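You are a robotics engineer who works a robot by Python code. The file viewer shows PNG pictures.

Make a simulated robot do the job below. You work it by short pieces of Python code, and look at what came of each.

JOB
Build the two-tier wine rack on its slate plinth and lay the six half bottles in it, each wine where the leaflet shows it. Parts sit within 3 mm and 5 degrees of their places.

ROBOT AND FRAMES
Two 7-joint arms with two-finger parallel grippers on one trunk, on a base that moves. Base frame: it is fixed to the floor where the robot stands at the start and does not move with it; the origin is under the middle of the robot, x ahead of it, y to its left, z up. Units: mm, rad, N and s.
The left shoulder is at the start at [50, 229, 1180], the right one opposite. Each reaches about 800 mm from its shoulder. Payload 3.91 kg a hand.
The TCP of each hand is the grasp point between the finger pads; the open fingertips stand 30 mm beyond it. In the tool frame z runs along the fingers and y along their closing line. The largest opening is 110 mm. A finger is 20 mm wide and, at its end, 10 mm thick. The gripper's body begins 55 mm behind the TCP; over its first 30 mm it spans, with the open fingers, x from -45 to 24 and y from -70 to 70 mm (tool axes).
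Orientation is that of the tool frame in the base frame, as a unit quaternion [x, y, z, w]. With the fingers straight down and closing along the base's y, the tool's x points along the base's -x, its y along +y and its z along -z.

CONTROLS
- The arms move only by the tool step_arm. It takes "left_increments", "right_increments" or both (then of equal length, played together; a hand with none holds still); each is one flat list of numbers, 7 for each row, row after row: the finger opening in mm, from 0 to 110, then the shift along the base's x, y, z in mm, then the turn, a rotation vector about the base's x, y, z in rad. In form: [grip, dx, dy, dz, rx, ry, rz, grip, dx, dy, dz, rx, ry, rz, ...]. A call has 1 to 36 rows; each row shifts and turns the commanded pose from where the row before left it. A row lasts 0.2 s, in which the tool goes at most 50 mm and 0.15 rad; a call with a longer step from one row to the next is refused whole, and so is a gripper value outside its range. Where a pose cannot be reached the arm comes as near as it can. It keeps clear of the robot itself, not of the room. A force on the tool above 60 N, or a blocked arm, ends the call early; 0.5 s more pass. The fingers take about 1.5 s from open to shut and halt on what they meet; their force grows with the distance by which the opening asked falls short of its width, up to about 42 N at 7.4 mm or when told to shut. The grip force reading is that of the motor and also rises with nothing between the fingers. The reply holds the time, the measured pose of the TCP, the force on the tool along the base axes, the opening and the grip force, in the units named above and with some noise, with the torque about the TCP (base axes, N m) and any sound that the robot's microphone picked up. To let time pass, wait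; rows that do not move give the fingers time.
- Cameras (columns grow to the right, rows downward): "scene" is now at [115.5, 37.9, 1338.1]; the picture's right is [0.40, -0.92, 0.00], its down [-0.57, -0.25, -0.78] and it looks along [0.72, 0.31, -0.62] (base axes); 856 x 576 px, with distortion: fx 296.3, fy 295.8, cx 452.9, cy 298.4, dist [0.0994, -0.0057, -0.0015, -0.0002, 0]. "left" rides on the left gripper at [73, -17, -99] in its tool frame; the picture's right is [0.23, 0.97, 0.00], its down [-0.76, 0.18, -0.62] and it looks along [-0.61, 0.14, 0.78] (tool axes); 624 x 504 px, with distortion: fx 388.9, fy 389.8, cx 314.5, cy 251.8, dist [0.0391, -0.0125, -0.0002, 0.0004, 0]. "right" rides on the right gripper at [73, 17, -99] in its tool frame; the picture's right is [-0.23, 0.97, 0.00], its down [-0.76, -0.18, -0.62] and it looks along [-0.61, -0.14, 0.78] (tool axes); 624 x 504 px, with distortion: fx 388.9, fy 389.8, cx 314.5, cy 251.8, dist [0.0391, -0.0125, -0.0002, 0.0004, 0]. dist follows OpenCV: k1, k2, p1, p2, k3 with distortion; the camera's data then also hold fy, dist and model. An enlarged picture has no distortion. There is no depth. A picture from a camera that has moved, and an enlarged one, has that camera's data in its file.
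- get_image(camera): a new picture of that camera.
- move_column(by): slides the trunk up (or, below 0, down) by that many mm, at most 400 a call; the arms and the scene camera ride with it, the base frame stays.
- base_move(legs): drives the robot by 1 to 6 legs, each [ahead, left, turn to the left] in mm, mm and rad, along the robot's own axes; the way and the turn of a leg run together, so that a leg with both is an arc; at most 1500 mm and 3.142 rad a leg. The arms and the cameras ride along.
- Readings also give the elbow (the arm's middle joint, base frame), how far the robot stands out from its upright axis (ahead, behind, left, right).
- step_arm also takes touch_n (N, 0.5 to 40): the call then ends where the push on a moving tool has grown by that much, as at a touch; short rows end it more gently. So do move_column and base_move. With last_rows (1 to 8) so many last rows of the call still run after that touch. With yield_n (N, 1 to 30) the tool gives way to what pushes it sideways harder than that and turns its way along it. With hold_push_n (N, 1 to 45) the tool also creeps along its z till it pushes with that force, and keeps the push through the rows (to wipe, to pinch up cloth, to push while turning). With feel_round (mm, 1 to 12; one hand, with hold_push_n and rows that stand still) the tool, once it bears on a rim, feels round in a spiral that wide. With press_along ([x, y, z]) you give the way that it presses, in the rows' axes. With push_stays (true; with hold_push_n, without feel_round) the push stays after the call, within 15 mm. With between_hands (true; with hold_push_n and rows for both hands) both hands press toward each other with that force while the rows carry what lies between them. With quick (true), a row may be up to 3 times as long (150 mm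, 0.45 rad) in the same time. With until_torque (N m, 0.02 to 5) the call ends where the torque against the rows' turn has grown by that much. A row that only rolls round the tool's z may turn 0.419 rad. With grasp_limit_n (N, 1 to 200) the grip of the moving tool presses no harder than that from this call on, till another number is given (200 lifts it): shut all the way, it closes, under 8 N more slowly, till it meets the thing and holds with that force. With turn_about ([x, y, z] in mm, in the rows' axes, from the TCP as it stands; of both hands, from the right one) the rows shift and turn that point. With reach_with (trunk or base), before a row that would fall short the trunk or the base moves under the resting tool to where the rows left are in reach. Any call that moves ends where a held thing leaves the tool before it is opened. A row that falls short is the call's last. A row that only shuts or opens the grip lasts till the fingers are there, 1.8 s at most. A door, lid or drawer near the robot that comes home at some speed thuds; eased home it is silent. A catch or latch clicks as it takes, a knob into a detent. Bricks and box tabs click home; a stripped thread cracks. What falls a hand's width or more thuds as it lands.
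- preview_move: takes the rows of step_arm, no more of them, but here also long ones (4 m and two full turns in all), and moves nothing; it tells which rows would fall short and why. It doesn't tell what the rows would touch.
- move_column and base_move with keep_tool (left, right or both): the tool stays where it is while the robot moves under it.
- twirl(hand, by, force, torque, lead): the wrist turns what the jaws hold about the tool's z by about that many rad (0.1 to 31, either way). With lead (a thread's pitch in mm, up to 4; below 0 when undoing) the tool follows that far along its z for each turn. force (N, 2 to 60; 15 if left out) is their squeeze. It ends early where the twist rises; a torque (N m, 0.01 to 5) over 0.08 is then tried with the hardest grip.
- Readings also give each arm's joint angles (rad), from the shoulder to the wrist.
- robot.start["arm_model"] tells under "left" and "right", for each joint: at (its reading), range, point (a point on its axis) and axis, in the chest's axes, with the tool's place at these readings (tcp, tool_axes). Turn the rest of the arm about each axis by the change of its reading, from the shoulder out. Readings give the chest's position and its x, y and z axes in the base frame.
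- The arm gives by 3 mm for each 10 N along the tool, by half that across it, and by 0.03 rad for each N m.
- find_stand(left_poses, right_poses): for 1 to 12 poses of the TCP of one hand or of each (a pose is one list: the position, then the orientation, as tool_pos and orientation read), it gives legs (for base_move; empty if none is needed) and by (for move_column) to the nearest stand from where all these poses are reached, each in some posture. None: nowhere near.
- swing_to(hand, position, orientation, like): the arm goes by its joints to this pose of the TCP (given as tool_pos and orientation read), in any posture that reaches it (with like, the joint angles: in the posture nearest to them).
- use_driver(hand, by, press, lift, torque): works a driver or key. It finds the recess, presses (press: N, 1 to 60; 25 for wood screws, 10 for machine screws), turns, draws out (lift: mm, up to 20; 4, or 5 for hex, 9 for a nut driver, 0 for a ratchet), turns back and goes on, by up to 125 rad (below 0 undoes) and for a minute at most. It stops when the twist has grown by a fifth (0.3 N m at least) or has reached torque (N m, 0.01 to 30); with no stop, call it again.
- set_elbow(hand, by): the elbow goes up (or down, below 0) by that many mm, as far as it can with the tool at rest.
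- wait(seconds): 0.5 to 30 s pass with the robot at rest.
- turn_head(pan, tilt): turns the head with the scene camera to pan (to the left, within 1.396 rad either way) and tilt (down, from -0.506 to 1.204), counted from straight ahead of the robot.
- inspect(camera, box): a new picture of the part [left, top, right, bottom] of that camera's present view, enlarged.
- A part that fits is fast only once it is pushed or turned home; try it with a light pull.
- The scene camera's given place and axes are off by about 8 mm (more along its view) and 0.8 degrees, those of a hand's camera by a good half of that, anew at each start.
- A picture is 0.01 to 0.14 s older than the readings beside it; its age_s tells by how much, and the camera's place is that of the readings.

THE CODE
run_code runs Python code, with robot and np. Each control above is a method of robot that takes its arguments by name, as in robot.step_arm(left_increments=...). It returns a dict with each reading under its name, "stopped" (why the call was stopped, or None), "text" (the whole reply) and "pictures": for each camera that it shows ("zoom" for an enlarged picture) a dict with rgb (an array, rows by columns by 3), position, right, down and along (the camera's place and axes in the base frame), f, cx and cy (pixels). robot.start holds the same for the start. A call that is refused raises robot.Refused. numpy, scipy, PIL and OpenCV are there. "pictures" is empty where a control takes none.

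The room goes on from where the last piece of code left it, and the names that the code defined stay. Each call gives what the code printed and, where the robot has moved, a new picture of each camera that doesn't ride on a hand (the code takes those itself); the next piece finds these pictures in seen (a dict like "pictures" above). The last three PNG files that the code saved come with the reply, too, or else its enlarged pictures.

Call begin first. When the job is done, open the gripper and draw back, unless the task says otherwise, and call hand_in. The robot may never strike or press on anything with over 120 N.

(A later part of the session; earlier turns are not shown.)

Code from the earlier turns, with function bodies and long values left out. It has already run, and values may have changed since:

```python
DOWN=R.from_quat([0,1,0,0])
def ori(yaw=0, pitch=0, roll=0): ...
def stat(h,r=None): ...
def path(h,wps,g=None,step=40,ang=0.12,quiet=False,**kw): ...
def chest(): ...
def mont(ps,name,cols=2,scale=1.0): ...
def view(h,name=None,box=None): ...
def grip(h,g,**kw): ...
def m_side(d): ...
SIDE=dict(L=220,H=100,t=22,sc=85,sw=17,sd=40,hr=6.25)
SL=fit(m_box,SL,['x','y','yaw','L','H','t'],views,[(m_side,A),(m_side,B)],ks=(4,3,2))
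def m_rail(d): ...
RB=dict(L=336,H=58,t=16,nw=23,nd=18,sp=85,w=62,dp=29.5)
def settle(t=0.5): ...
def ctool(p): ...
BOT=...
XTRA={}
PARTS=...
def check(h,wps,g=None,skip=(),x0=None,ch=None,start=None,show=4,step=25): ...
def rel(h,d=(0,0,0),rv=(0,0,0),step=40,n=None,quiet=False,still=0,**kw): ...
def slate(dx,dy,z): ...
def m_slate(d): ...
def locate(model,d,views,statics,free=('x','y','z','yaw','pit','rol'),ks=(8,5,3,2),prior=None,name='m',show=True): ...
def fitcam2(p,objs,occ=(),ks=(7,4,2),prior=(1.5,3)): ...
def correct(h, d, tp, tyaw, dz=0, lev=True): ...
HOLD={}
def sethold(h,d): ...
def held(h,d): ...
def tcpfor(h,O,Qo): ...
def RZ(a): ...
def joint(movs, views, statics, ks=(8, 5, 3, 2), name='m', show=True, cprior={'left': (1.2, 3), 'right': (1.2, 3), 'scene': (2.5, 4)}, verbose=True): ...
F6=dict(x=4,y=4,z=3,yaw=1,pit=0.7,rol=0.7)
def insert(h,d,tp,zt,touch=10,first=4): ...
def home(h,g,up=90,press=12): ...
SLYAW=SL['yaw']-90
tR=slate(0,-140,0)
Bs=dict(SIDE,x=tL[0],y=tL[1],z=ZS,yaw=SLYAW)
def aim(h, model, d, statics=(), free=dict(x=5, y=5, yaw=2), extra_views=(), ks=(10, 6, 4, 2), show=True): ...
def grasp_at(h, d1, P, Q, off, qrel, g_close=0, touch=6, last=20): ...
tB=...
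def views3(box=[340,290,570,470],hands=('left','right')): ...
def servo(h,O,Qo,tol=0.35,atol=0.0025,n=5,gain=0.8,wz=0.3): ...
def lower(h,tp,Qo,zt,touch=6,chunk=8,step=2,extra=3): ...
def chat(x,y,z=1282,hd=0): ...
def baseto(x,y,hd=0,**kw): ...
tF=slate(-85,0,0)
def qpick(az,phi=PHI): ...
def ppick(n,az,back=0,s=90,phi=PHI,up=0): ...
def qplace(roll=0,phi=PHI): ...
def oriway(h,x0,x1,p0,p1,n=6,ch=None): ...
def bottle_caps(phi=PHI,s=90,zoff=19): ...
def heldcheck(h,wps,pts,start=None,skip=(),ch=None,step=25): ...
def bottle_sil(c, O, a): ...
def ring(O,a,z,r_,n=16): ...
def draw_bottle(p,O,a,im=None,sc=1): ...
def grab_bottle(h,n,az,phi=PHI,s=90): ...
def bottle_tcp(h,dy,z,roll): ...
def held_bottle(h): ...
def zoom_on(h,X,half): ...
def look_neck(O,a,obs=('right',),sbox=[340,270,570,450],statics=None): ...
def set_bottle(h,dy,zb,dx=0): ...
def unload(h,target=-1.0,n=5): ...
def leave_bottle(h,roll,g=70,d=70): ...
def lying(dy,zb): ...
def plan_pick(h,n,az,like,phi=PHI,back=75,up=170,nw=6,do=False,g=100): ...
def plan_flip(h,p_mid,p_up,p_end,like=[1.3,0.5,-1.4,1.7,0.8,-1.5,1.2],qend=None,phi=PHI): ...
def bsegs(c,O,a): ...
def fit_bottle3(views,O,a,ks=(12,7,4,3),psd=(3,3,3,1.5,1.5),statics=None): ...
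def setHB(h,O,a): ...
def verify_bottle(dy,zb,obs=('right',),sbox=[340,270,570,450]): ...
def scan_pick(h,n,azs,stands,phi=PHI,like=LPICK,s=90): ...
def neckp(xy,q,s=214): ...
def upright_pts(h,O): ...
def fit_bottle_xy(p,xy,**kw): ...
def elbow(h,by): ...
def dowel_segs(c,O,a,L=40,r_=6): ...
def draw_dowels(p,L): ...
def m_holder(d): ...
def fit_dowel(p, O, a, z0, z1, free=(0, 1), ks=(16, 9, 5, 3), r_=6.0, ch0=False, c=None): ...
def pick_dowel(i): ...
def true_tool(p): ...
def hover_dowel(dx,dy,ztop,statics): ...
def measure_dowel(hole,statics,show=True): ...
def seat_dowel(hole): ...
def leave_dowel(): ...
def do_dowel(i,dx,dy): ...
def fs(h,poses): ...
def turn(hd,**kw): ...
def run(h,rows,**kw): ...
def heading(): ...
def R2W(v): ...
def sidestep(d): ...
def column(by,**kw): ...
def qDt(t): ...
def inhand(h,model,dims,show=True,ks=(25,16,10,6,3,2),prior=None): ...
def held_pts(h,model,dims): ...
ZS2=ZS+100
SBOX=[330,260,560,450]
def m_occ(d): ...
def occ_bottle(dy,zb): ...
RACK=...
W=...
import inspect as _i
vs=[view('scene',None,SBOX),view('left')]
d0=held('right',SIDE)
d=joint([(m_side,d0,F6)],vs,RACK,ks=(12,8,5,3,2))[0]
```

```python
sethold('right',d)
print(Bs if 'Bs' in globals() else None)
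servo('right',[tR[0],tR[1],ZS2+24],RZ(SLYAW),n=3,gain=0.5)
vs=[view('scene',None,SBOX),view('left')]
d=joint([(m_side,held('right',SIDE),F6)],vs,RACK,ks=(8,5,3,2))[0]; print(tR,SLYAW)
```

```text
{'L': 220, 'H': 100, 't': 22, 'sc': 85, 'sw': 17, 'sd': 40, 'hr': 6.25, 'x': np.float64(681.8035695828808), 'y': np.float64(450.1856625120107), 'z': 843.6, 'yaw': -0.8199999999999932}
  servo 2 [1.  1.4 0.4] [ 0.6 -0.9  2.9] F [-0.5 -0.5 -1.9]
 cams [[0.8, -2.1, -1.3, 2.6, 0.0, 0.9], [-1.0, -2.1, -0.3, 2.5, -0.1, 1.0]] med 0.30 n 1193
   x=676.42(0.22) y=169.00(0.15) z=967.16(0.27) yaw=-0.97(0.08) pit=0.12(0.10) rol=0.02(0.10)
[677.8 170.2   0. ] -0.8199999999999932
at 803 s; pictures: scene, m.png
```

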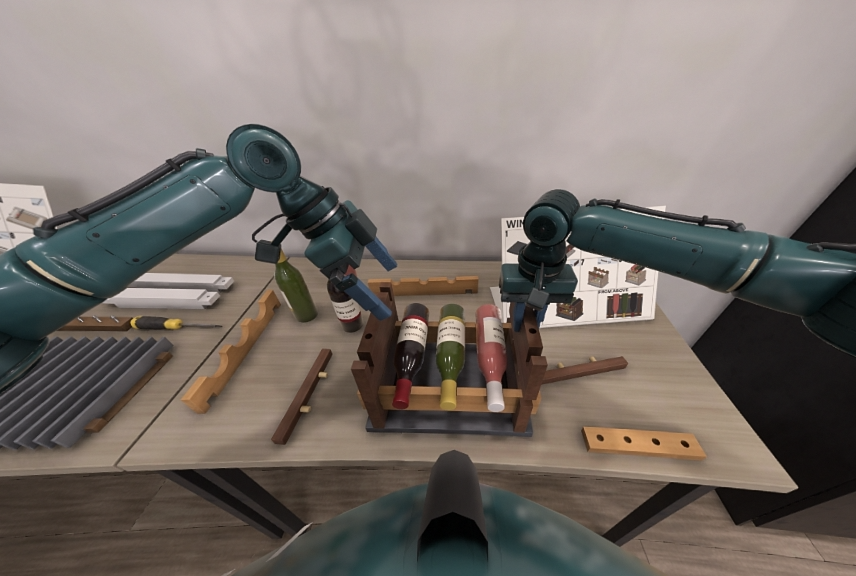

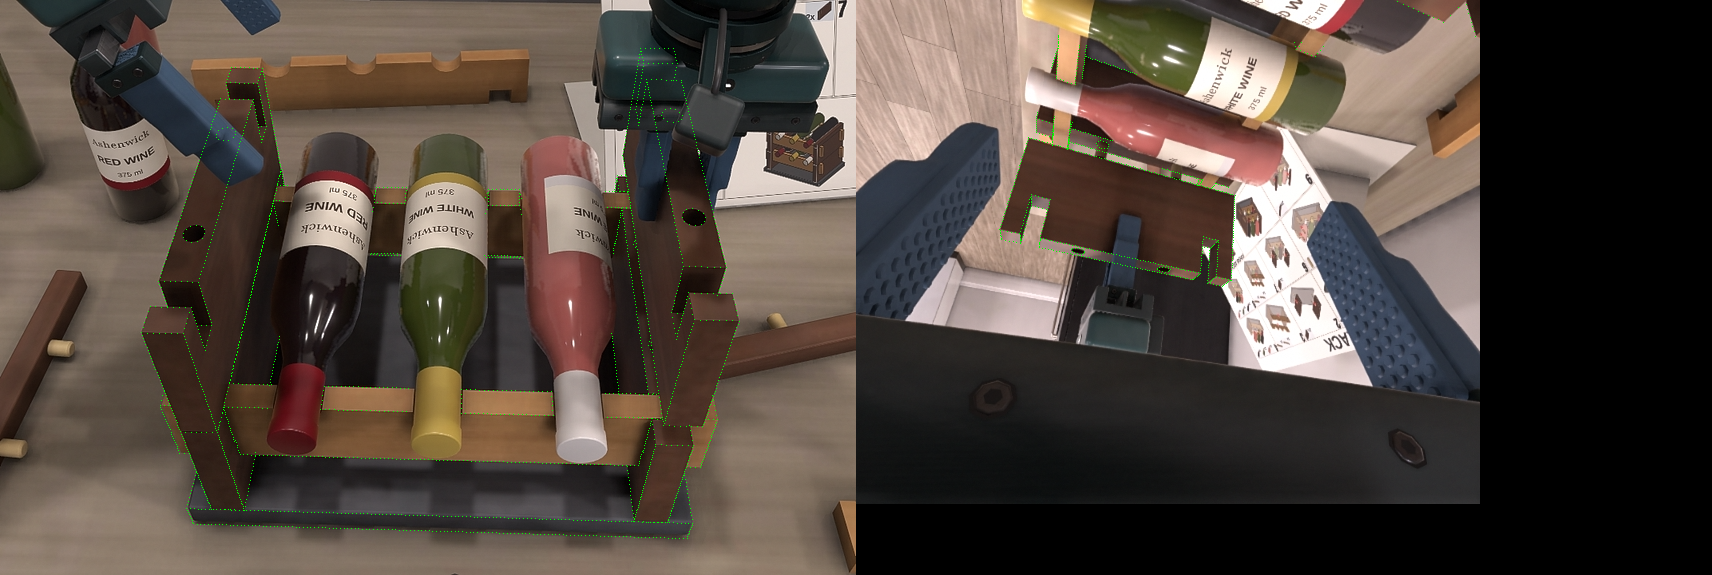

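```python
sethold('right',d)
servo('right',[tR[0],tR[1],ZS2+23],RZ(SLYAW),n=4,gain=0.6)
rem=lower('right',tR,RZ(SLYAW),ZS2,touch=8,chunk=6)
print(rem)
```

```text
servo 3 [-0.8  1.4 -0.8] [-0.8 -4.1  2.7] F [-0.4  1.  -2.3]
   rem 17.0 exy [-0.5  0.9] F [-0.5 -0.1 -1.8] M [0.04, -0.05, 0.04] None
   rem 10.0 exy [0.7 0. ] F [ 0.3 -0.3 -3. ] M [-0.02, -0.05, -0.01] None
   rem 3.5 exy [ 0.3 -0.4] F [ 0.7 -0.3 -2.6] M [0.01, 0.03, -0.02] None
   rem -1.0 exy [-1.4 -0.6] F [-1.6 -0.5  0. ] M [-0.04, -0.06, -0.01] None
   rem -1.0 exy [-1.5 -0.7] F [ 1.4 -0.8  4.8] M [-0.0, -0.01, -0.08] None
   rem -1.0 exy [-1.5 -0.7] F [ 2.3 -0.8  8.2] M [-0.06, 0.16, -0.07] None
-1.0338631623877745
at 811 s; pictures: scene
```

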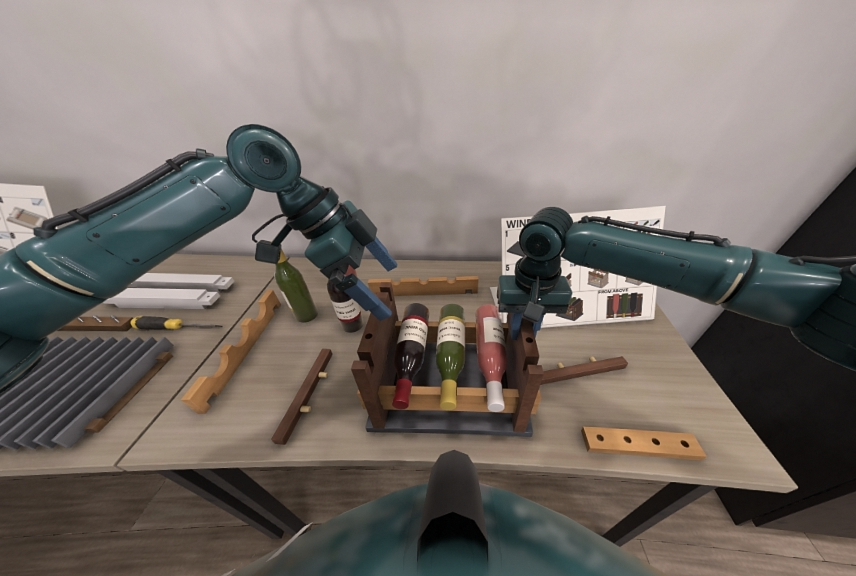

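```python
rel('right',[0,0,1.5],quiet=True)
grip('right',46); settle(); stat('right')
rel('right',[0,0,90],step=20)
vs=[view('scene',None,SBOX),view('left'),view('right')]
Cs=dict(SIDE,x=tR[0],y=tR[1],z=ZS2,yaw=SLYAW)
d=joint([(m_side,dict(Cs,pit=0,rol=0),F6)],vs,RACK,ks=(5,3,2))[0]
print(PARTS['D'],PARTS['R2'],PARTS['R4'],PARTS['capL'],PARTS['capR'],PARTS['R1'],sep='\n')
```

```text
right p [ 676.9  172.3 1033.3] z [-0.006, 0.001, -1.0] y [0.012, 1.0, 0.001] F [-0.5  0.5  0.3] M [-0.01, 0.03, 0.0] open 45.7 gf 0.1 stop None
right p [ 675.3  170.3 1120.8] z [-0.006, 0.001, -1.0] y [0.012, 1.0, 0.001] F [-0.5  0.4  0.2] M [-0.02, 0.01, 0.01] open 45.7 gf 0.0 stop None
 cams [[0.4, -2.1, -1.3, 2.6, -0.5, 0.7], [0.5, -1.5, 0.9, 2.2, -1.2, 0.5], [1.2, -0.3, 1.1, 2.1, 0.2, 1.6]] med 0.26 n 1332
   x=676.96(0.24) y=170.50(0.15) z=943.00(0.26) yaw=-0.62(0.05) pit=0.00(0.09) rol=0.01(0.09)
(<function m_side at 0x7f60d72a9080>, {'L': 220, 'H': 100, 't': 22, 'sc': 85, 'sw': 17, 'sd': 40, 'hr': 6.25, 'x': np.float64(681.8035695828808), 'y': np.float64(450.1856625120107), 'z': 943.6, 'yaw': -0.8199999999999932})
(<function m_rail at 0x7f60d72a8ae0>, {'L': 336, 'H': 58, 't': 16, 'nw': 23, 'nd': 18, 'sp': 85, 'w': 62, 'dp': 29.5, 'x': 787.9127123224894, 'y': 831.1239705594385, 'z': 820.5, 'yaw': 0.2783979940193735})
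(<function m_rail at 0x7f60d72a8ae0>, {'L': 336, 'H': 58, 't': 16, 'nw': 23, 'nd': 18, 'sp': 85, 'w': 30, 'dp': 13, 'x': 1013, 'y': 400.9, 'z': 820.5, 'yaw': 93.6})
(<function m_box at 0x7f60d72a9120>, {'L': 219.3708475491252, 'H': 20.897032556936146, 't': 21.293431929811717, 'x': 663.1597233603179, 'y': 634.4811276327989, 'z': 820.5, 'yaw': -4.549333547589813})
(<function m_box at 0x7f60d72a9120>, {'L': 219.3952296752516, 'H': 20.580237431126207, 't': 21.371644799681132, 'x': 724.9590521798327, 'y': -0.9234349294119711, 'z': 820.5, 'yaw': 104.08168527102738})
(<function m_rail at 0x7f60d72a8ae0>, {'L': 336, 'H': 58, 't': 16, 'nw': 23, 'nd': 18, 'sp': 85, 'w': 62, 'dp': 29.5, 'x': np.float64(764.7912950965779), 'y': np.float64(308.9835470389652), 'z': 885.6, 'yaw': 89.18})
at 815 s; pictures: scene, m.png
```

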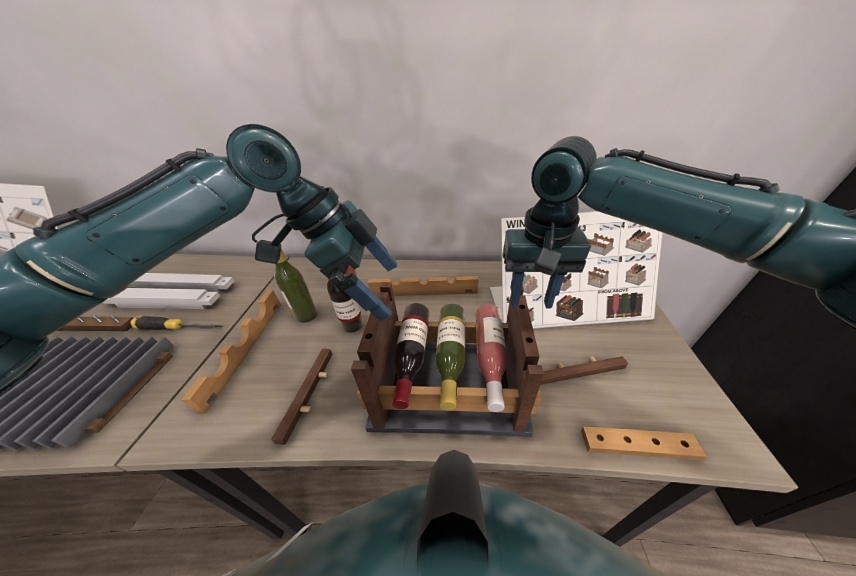

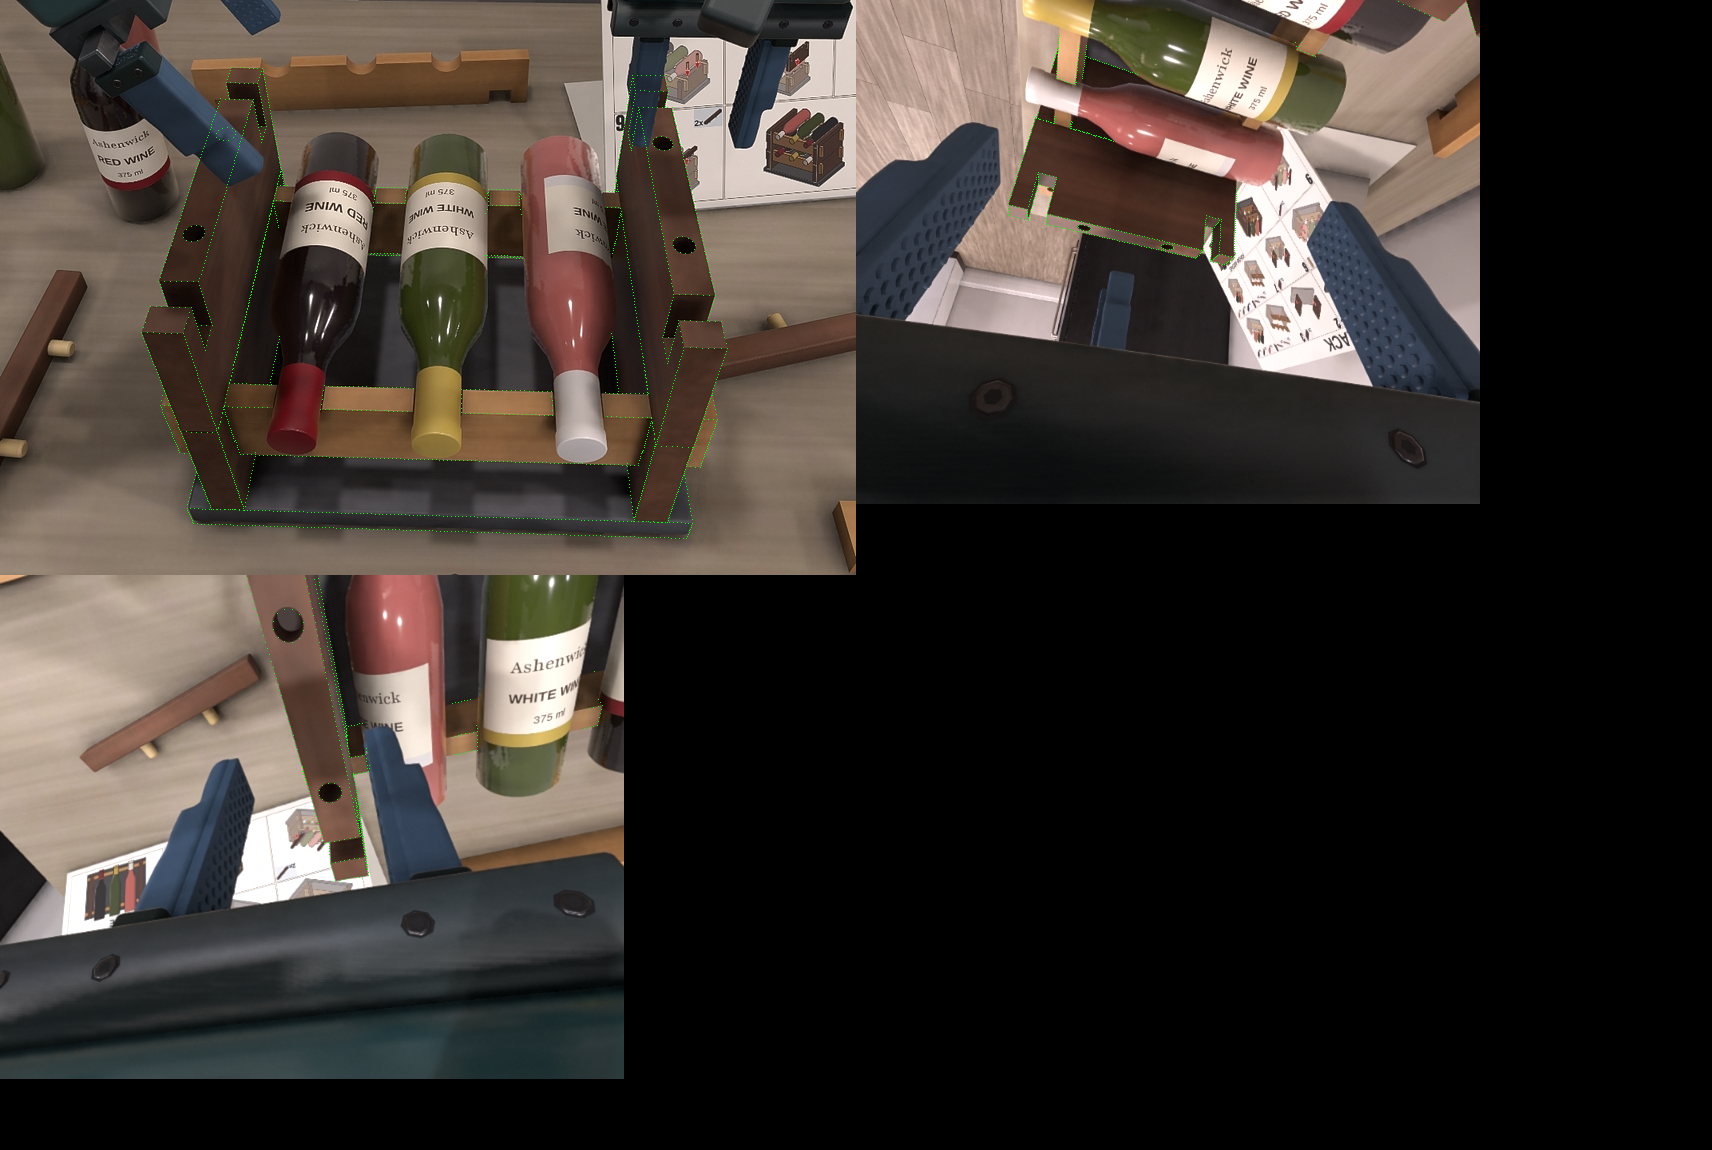

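```python
RACK.append((m_side,Cs)); PARTS['C']=(m_side,Cs)
print(DOWN.as_matrix() if 'DOWN' in globals() else None, F6, tB, tF, chest()[0], heading())
```

```text
[[-1.  0.  0.]
 [ 0.  1.  0.]
 [ 0.  0. -1.]] {'x': 4, 'y': 4, 'z': 3, 'yaw': 1, 'pit': 0.7, 'rol': 0.7} [764.8 309.    0. ] [594.8 311.4   0. ] [ 187.   297.3 1280.6] 0.183722769883469
at 815 s; pictures: none, as the robot has not moved
```

```python
WR=[([560,90,1200],ori(0,10))]; check('right',WR)
WL=[([640,540,1200],ori(0,0))]; x=check('left',WL,g=40)
ch=chat(300,590,1280)
st=(np.array([640+113,540+293,1200.]),ori(0,0))
x=check('left',[([788,831,1000],ori(0,0)),([788,831,857],ori(0,0))],g=36,skip=('R2',),x0=x,ch=ch,start=st)
x=check('left',[([788,831,1150],ori(0,0)),([760,760,1160],ori(-90,0))],g=16,skip=('R2',),x0=x,ch=ch,start=(np.array([788,831,857.]),ori(0,0)))
for bx,by in [(200,300),(230,250),(230,200)]:
    ch2=chat(bx,by,1280); print(bx,by)
    check('left',[([765,309,1160],ori(-90.8,0)),([765,309,1021],ori(-90.8,0))],g=16,skip=('R2',),x0=x,ch=ch2,start=(np.array([760-300+bx,760-590+by,1160.]),ori(-90,0)))
```

```text
-> [ 560.   90. 1200.] err 0.0 margin 0.20 j [1.62, 0.98, -1.23, 2.21, 1.66, -1.81, 1.23] elb [ 426. -178. 1297.] [('C', 'fing', 58), ('b1R', 'fing', 131), ('dowels', 'fing', 138), ('A', 'fing', 158)]
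-> [ 640.  540. 1200.] err 0.0 margin 0.05 j [1.51, 0.85, -1.14, 1.76, 1.61, -1.96, 0.91] elb [ 455.  747. 1276.] [('D', 'fing', 88), ('b1L', 'fing', 160), ('dowels', 'fing', 170), ('B', 'fing', 187)]
-> [ 788.  831. 1000.] err 0.0 margin 0.09 j [1.18, 0.81, -1.31, 1.63, 1.31, -1.56, 0.79] elb [ 563. 1030. 1198.] [('white1', 'body', 70), ('table', 'any', 149), ('red2', 'body', 162), ('capL', 'fing', 209)]
-> [788. 831. 857.] err 0.0 margin 0.49 j [0.98, 0.69, -1.4, 1.38, 1.16, -1.27, 0.71] elb [ 560. 1002. 1143.] [('table', 'any', 6), ('white1', 'body', 54), ('capL', 'body', 141), ('red2', 'body', 146)]
-> [ 788.  831. 1150.] err 0.0 margin 0.15 j [1.43, 0.8, -1.19, 1.66, 1.5, -1.86, 0.82] elb [ 578. 1029. 1256.] [('table', 'any', 30), ('white1', 'body', 54), ('red2', 'body', 146), ('capL', 'body', 155)]
-> [ 760.  760. 1160.] err 0.0 margin 0.13 j [1.47, 0.68, -1.21, 1.76, 1.55, -1.87, -0.51] elb [ 602. 1000. 1261.] [('white1', 'fing', 135), ('red2', 'fing', 186), ('rose2', 'body', 245), ('table', 'any', 300)]
200 300
-> [ 765.  309. 1160.] err 0.0 margin 0.14 j [1.58, 0.04, -1.31, 0.92, 1.42, -1.79, -0.71] elb [ 560.  521. 1289.] [('D', 'fing', 86), ('C', 'fing', 147), ('b1M', 'fing', 155), ('b1L', 'fing', 156)]
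-> [ 765.  309. 1021.] err 0.0 margin 0.26 j [1.36, 0.05, -1.41, 0.92, 1.31, -1.56, -0.73] elb [ 554.  523. 1219.] [('b1M', 'fing', 16), ('R1', 'fing', 51), ('b1R', 'fing', 58), ('b1L', 'fing', 58)]
230 250
-> [ 765.  309. 1160.] err 0.0 margin 0.14 j [1.54, 0.25, -1.29, 1.25, 1.45, -1.82, -0.61] elb [ 585.  538. 1277.] [('D', 'fing', 90), ('C', 'fing', 147), ('b1M', 'fing', 155), ('b1L', 'fing', 156)]
-> [ 765.  309. 1021.] err 0.0 margin 0.22 j [1.32, 0.27, -1.4, 1.25, 1.31, -1.59, -0.63] elb [ 576.  543. 1209.] [('b1M', 'fing', 16), ('R1', 'fing', 51), ('b1R', 'fing', 58), ('b1L', 'fing', 58)]
230 200
-> [ 765.  309. 1160.] err 0.0 margin 0.14 j [1.53, 0.39, -1.27, 1.33, 1.46, -1.84, -0.66] elb [ 574.  528. 1273.] [('D', 'fing', 113), ('C', 'fing', 147), ('b1M', 'fing', 155), ('b1L', 'fing', 158)]
-> [ 765.  309. 1021.] err 0.0 margin 0.21 j [1.31, 0.4, -1.37, 1.33, 1.31, -1.6, -0.68] elb [ 564.  532. 1207.] [('b1M', 'fing', 16), ('R1', 'fing', 51), ('b1R', 'fing', 58), ('b1L', 'fing', 58)]
at 815 s; pictures: none, as the robot has not moved
```

```python
path('right',[([600,130,1160],ori(0,10)),([560,90,1190],ori(0,15))])
path('left',[([650,520,1170],ori(0,8))],g=40)
r=baseto(300,590,0); print(r['text'])
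WL=[([788,831,1100],ori(0,0)),([788,831,985],ori(0,0))]; check('left',WL,skip=('R2',)); path('left',WL)
d1,P,Q=aim('left',m_rail,PARTS['R2'][1])
```

```text
right p [ 558.7   91.9 1190.8] z [0.254, -0.001, -0.967] y [-0.005, 1.0, -0.003] F [ 0.   0.1 -0.1] M [-0.02, -0.03, 0.03] open 45.7 gf 0.1 stop None
left p [ 650.7  519.4 1169.5] z [0.135, 0.007, -0.991] y [-0.004, 1.0, 0.007] F [-0.   1.6  0.2] M [-0.0, -0.03, 0.01] open 40.1 gf 0.1 stop None
base [ 299.8  589.4 1284.3] hd 0.2 dt 3.2 None ['stops so far: 1']
time: 822.3
left_tool_pos: [412.7, 1034.8, 1168.8]
left_orientation: [-0.186, 0.98, 0.015, 0.065]
left_contact_force: [0.5, -0.1, 0.7]
left_moment: [-0.01, 0.06, 0.01]
left_opening: 40.1
left_finger_force: 0.0
left_joint angles: [1.454, 0.848, -1.182, 1.866, 1.464, -1.812, 0.969]
left_elbow: [144.7, 1176.9, 1262.2]
right_tool_pos: [483.6, 604.2, 1189.7]
right_orientation: [-0.188, 0.974, 0.022, 0.126]
right_contact_force: [0.5, 0.3, -0.1]
right_moment: [0.03, 0.0, 0.04]
right_opening: 45.7
right_finger_force: 0.1
right_joint angles: [1.607, 1.012, -1.253, 2.286, 1.569, -1.749, 1.253]
right_elbow: [454.5, 299.4, 1296.7]
trunk travel left (down, up): [-503.0, 0.0]
robot x, y, heading: [62.3, 660.1, 0.382]
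stands out: [501.0, 295.0, 519.0, 546.0]
chest position: [62.4, 658.3, 1284.3]
chest axes: [[0.929, 0.3701, 0.0001], [-0.3701, 0.929, 0.0003], [0.0001, -0.0003, 1.0]]
head pan, tilt: [0.0, 0.721]
stops so far: 1
-> [ 788.  831. 1100.] err 0.0 margin 0.22 j [1.35, 0.82, -1.25, 1.67, 1.44, -1.74, 0.81] elb [ 570. 1032. 1241.] [('white1', 'fing', 116), ('red2', 'body', 187), ('rose2', 'body', 231), ('table', 'any', 249)]
-> [788. 831. 985.] err 0.0 margin 0.31 j [1.16, 0.8, -1.34, 1.61, 1.29, -1.51, 0.78] elb [ 562. 1028. 1198.] [('white1', 'body', 70), ('table', 'any', 134), ('red2', 'body', 162), ('capL', 'fing', 199)]
left p [788.2 832.  986.4] z [0.0, 0.0, -1.0] y [-0.002, 1.0, 0.0] F [-0.4  0.4  0.4] M [-0.02, 0.01, -0.03] open 40.1 gf 0.0 stop None
x=789.53(0.18) y=831.12(0.08) yaw=0.30(0.07) | n 161 med 0.31
  rel [   1.2    0.  -166. ] ctool-tcp [ 0.1 -0.9  0.1]
at 825 s; pictures: scene, m.png
```

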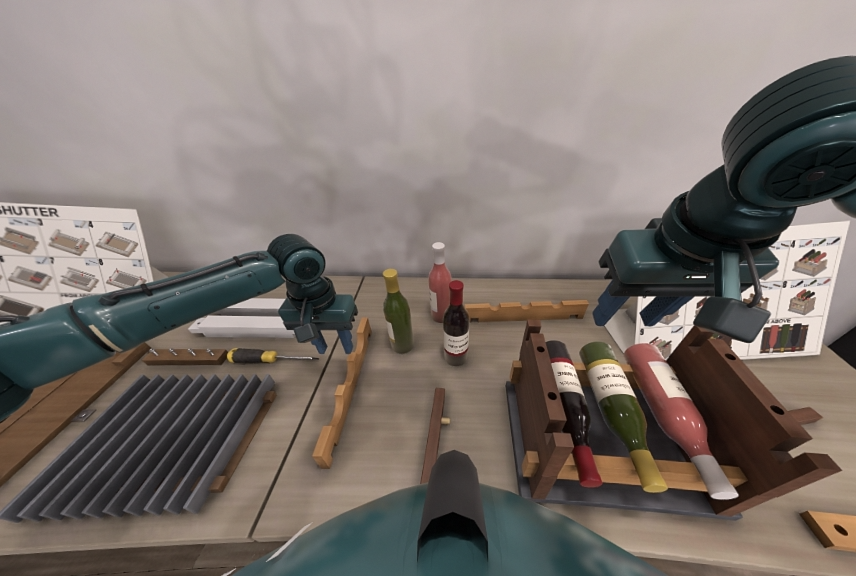

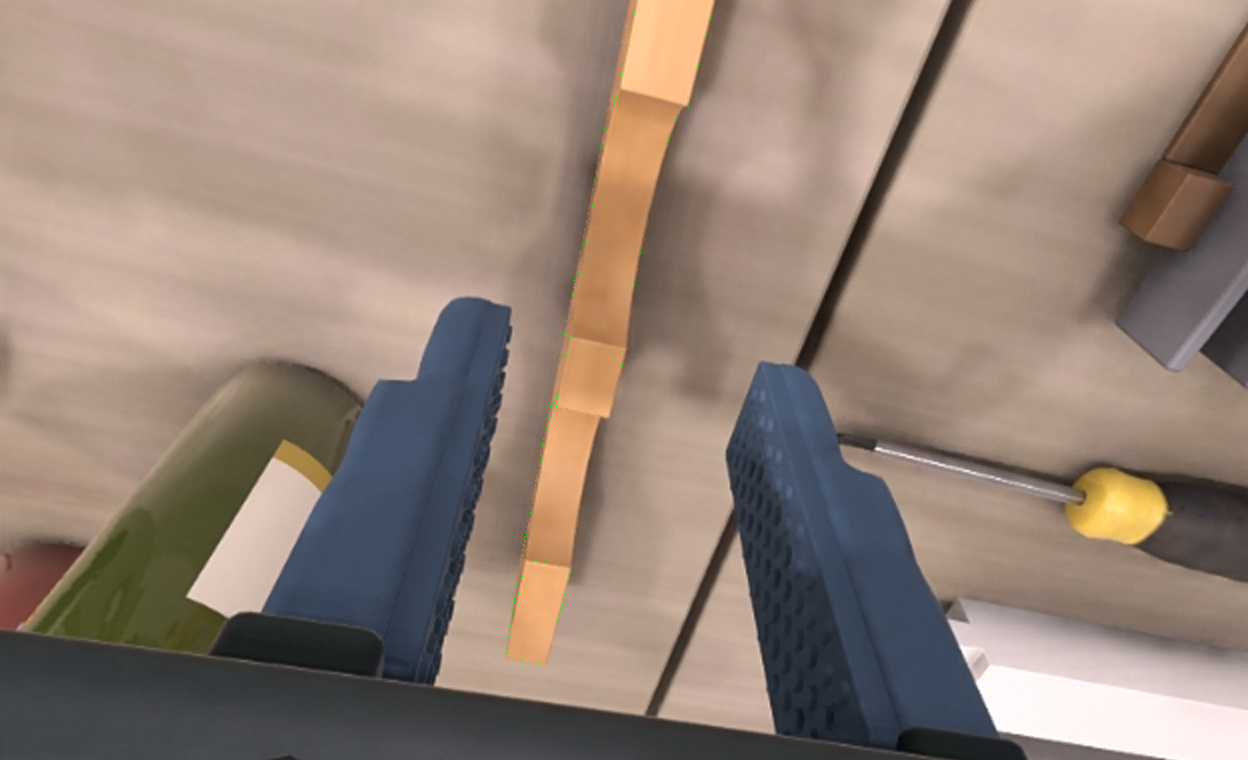

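```python
ok=grasp_at('left',d1,P,Q,[0,0,36],DOWN)
if ok:
    rel('left',[0,0,30],step=10)
    pts=held_pts('left',m_rail,RB)
    WL=[([788,835,1140],ori(0,0))]
    heldcheck('left',WL+[([760,780,1150],ori(-90.8,0))],pts,skip=('R2',))
    path('left',WL,step=25)
    mont([view('left')],'m',cols=1)
```

```text
left p [787.5 832.6 856.3] z [0.002, -0.0, -1.0] y [-0.011, 1.0, -0.0] F [ 0.5 -0.3 -0.8] M [0.04, -0.01, -0.01] open 40.1 gf 0.0 stop None
  miss [-1.9  0.6 -0.1]
left p [787.9 832.2 856.3] z [0.002, -0.0, -1.0] y [-0.011, 1.0, -0.0] F [ 0.8 -1.1 -0.2] M [-0.02, -0.02, 0.01] open 15.6 gf 42.4 stop None
left p [788.4 831.5 886.6] z [0.002, -0.0, -1.0] y [-0.011, 1.0, -0.0] F [-0.6  0.4 -1.6] M [-0.01, 0.0, -0.02] open 15.6 gf 41.5 stop None
   held -> [ 788.  835. 1140.] [('table', 52), ('white1', 62), ('rose2', 170), ('capL', 176)]
   held -> [ 760.  780. 1150.] [('white1', 46), ('red2', 70), ('rose2', 126), ('D', 166)]
left p [ 787.8  835.4 1140.3] z [-0.002, -0.002, -1.0] y [-0.002, 1.0, -0.002] F [-0.  -0.3 -1.9] M [0.03, 0.03, 0.0] open 15.6 gf 41.7 stop None
at 833 s; pictures: scene, m.png
```

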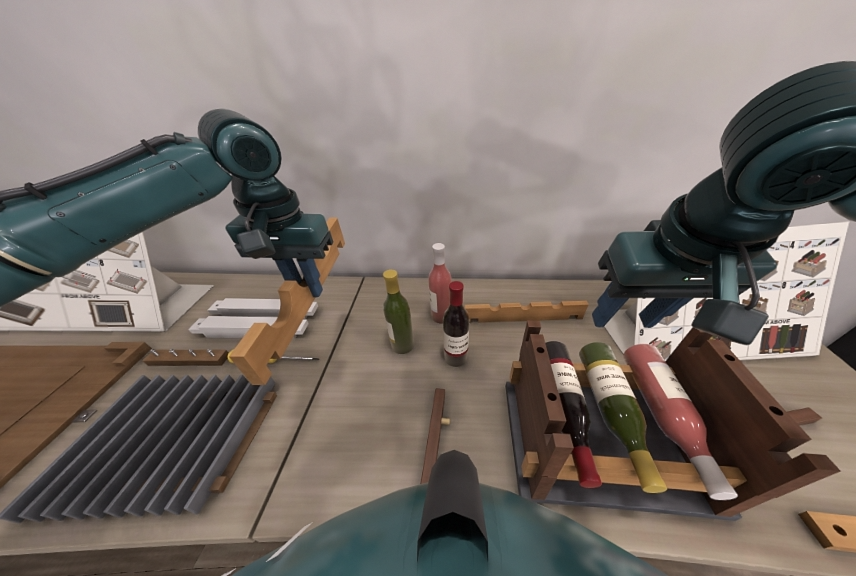

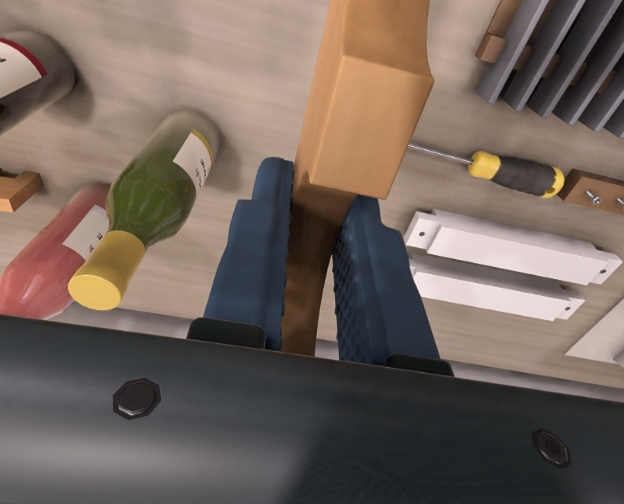

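```python
path('left',[([760,780,1150],ori(-90.8,0))],step=25)
baseto(215,260,0)
print(held('left',RB))
o,q=HOLD['left']
QR=RZ(SL['yaw']-180)
p1,q1=tcpfor('left',[tB[0],tB[1],ZS2+100+14],QR); print(p1)
WL=[([p1[0],p1[1],1140],q1),(p1,q1)]
check('left',WL,skip=('R2',)); heldcheck('left',WL,pts,skip=('R2',))
WR=[([700,20,1130],ori(80,15))]; check('right',WR)
```

```text
left p [ 759.8  779.5 1147.2] z [0.001, 0.003, -1.0] y [1.0, -0.021, 0.0] F [ 0.4 -0.6 -1.8] M [-0.01, -0.03, -0.02] open 15.6 gf 41.8 stop None
base [ 214.4  256.7 1272.5] hd 0.5 dt 3.3 None ['stops so far: 1']
{'L': 336, 'H': 58, 't': 16, 'nw': 23, 'nd': 18, 'sp': 85, 'w': 62, 'dp': 29.5, 'x': np.float64(671.8147145180401), 'y': np.float64(448.2369263287535), 'z': np.float64(1111.6965398322488), 'yaw': np.float64(-90.76666323144907), 'pit': np.float64(0.31880779574046514), 'rol': np.float64(0.05844488930246627)}
[ 764.8  310.5 1093.5]
-> [ 764.8  310.5 1140. ] err 0.0 margin 0.18 j [1.56, 0.2, -1.35, 1.14, 1.47, -1.76, -0.67] elb [ 570.  532. 1274.] [('D', 'fing', 72), ('b1M', 'fing', 135), ('C', 'fing', 137), ('b1L', 'fing', 139)]
-> [ 764.8  310.5 1093.5] err 0.0 margin 0.28 j [1.49, 0.21, -1.39, 1.16, 1.43, -1.69, -0.67] elb [ 568.  536. 1251.] [('b1M', 'fing', 88), ('b1L', 'fing', 110), ('b1R', 'fing', 111), ('D', 'fing', 119)]
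   held -> [ 764.8  310.5 1140. ] [('D', 60), ('C', 60), ('b1M', 129), ('b1R', 129)]
   held -> [ 764.8  310.5 1093.5] [('D', 14), ('C', 14), ('b1M', 82), ('b1R', 83)]
-> [ 700.   20. 1130.] err 0.0 margin 0.27 j [1.45, 0.96, -1.27, 1.71, 1.68, -1.56, -0.64] elb [ 462. -213. 1254.] [('C', 'fing', 124), ('dowels', 'fing', 187), ('R1', 'fing', 194), ('A', 'fing', 197)]
at 840 s; pictures: scene
```

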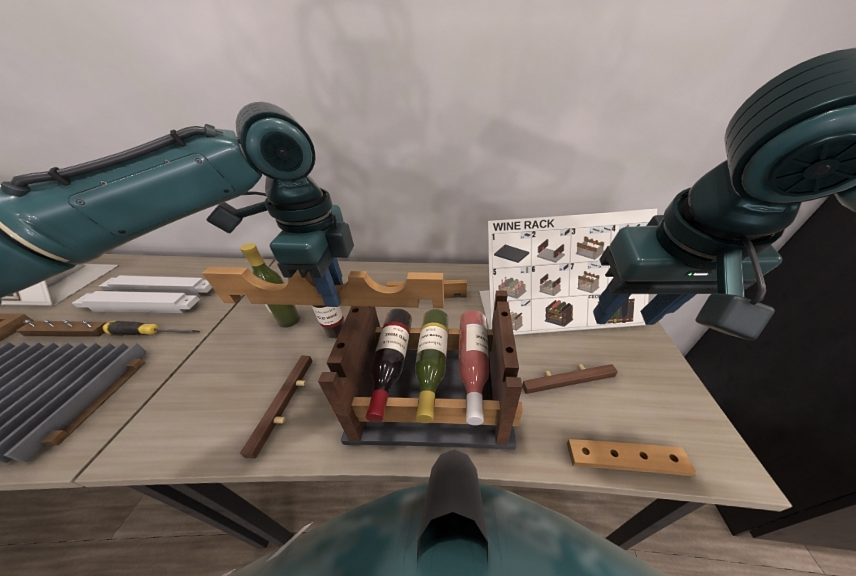

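```python
path('left',WL,step=25)
WR=[([730,50,1120],ori(82,14))]; check('right',WR,g=110); path('right',WR,g=110)
SBOX=[290,230,560,450]
vs=views3(SBOX)
d=joint([(m_rail,held('left',RB),F6)],vs,RACK,ks=(12,8,5,3,2))[0]; print(tB)
```

```text
left p [ 765.2  311.2 1093.5] z [-0.004, -0.005, -1.0] y [1.0, -0.013, -0.004] F [-0.1  0.4 -1.2] M [-0.01, -0.02, 0.03] open 15.6 gf 42.0 stop None
-> [ 730.   50. 1120.] err 0.0 margin 0.28 j [1.46, 0.82, -1.3, 1.58, 1.65, -1.57, -0.66] elb [ 495. -182. 1249.] [('C', 'fing', 91), ('dowels', 'fing', 159), ('A', 'fing', 171), ('R1', 'fing', 171)]
right p [ 731.4   51.7 1118.7] z [0.027, 0.241, -0.97] y [-0.991, 0.136, 0.006] F [0.1 0.8 0. ] M [-0.01, 0.0, 0.01] open 109.8 gf 0.0 stop None
 cams [[1.7, -1.5, -0.6, 1.8, 1.6, 1.2], [1.3, -1.3, 0.3, 2.0, 1.4, 0.3], [3.4, 0.4, -0.2, -0.9, 2.9, -2.6]] med 0.34 n 1691
   x=765.85(0.18) y=308.50(0.12) z=1056.78(0.20) yaw=-90.81(0.07) pit=-0.31(0.07) rol=-0.12(0.10)
[764.8 309.    0. ]
at 845 s; pictures: scene, m.png
```

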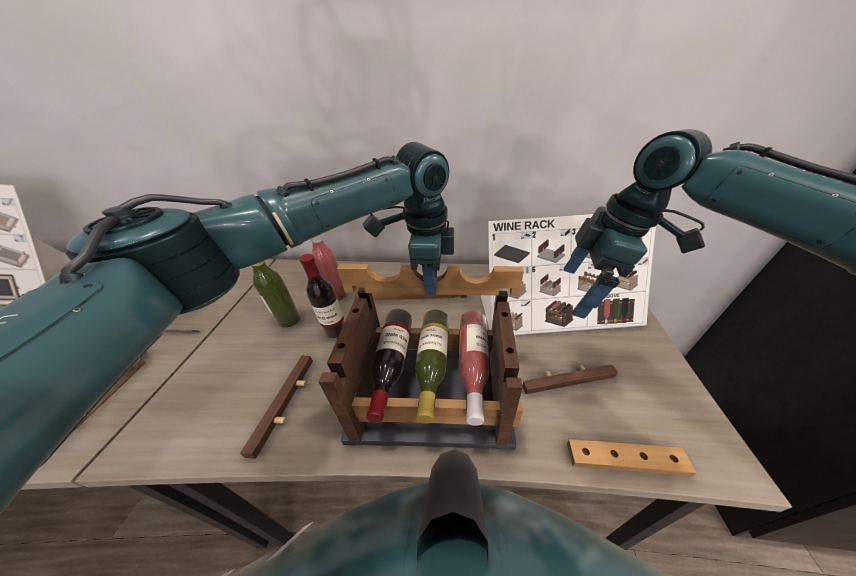

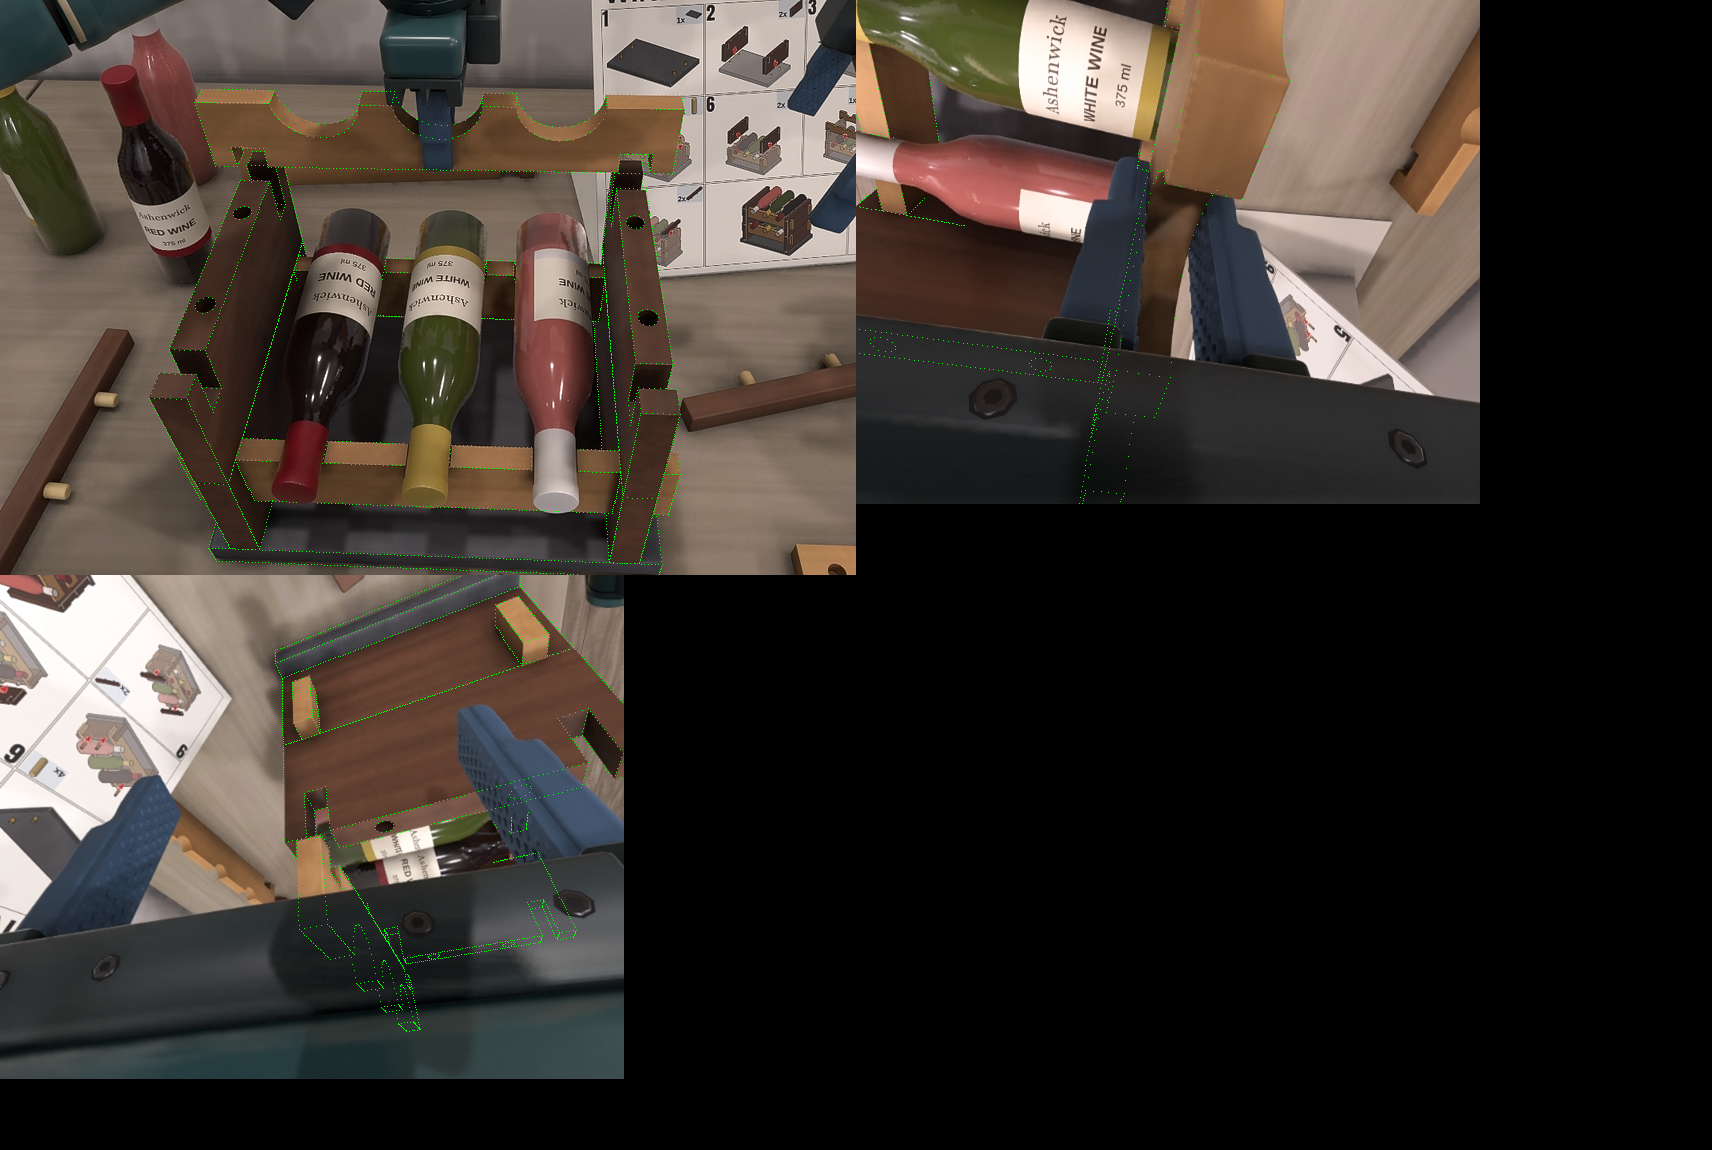

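```python
sethold('left',d)
tBu=tB+np.array([-0.3,0,0])
servo('left',[tBu[0],tBu[1],ZS2+100+6],QR,n=4,gain=0.6)
rem=lower('left',tBu,QR,ZS2+42,touch=6,chunk=8); print(rem)
```

```text
servo 3 [-1.4 -0.5  1. ] [ 4.9 -4.9 -0.2] F [ 0.4  0.  -2.3]
   rem 57.3 exy [-0.  -0.4] F [2.5 0.2 0.9] M [0.1, -0.05, -0.09] None
   rem 47.9 exy [-0.4  1.8] F [ 1.4 -0.  -1.8] M [0.02, 0.0, 0.08] None
   rem 39.9 exy [-0.9 -1.4] F [-0.5  0.7 -1.5] M [0.04, 0.03, 0.09] None
   rem 34.8 exy [-0.  -0.8] F [2.9 0.7 2.9] M [0.45, 0.03, -0.02] None
   rem 27.7 exy [-0.5  1.5] F [ 4.3 -2.5  5.7] M [0.44, -0.0, -0.02] None
27.652530809346445
at 854 s; pictures: scene
```

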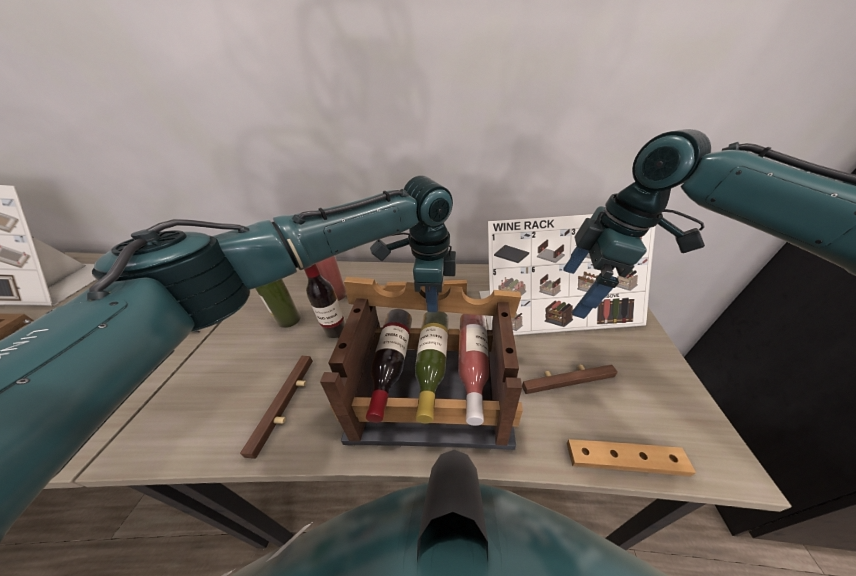

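```python
vs=views3(SBOX)
d0=held('left',RB); print(d0)
best=None
d=joint([(m_rail,dict(d0,pit=4,z=d0['z']+2),dict(F6,pit=4))],vs,RACK,ks=(16,12,8,5,3,2))[0]
z=view('scene',None,[335,260,415,330]); z2=view('scene',None,[465,270,545,340]); mont([z,z2],'z')
```

```text
{'L': 336, 'H': 58, 't': 16, 'nw': 23, 'nd': 18, 'sp': 85, 'w': 62, 'dp': 29.5, 'x': np.float64(764.9873201239847), 'y': np.float64(307.46335414274904), 'z': np.float64(1013.2525308093465), 'yaw': np.float64(-91.06212909141416), 'pit': np.float64(0.6145308736098233), 'rol': np.float64(0.21553816856682387)}
 cams [[-1.0, -0.0, 0.9, -0.2, -1.1, 0.2], [-0.2, 0.2, 1.8, 3.3, -1.1, 2.2], [3.4, 0.0, 0.1, -3.4, 4.0, 0.7]] med 0.36 n 1615
   x=763.69(0.18) y=308.95(0.14) z=1014.54(0.23) yaw=-90.61(0.07) pit=5.22(0.08) rol=0.39(0.10)
at 854 s; pictures: m.png, z.png
```

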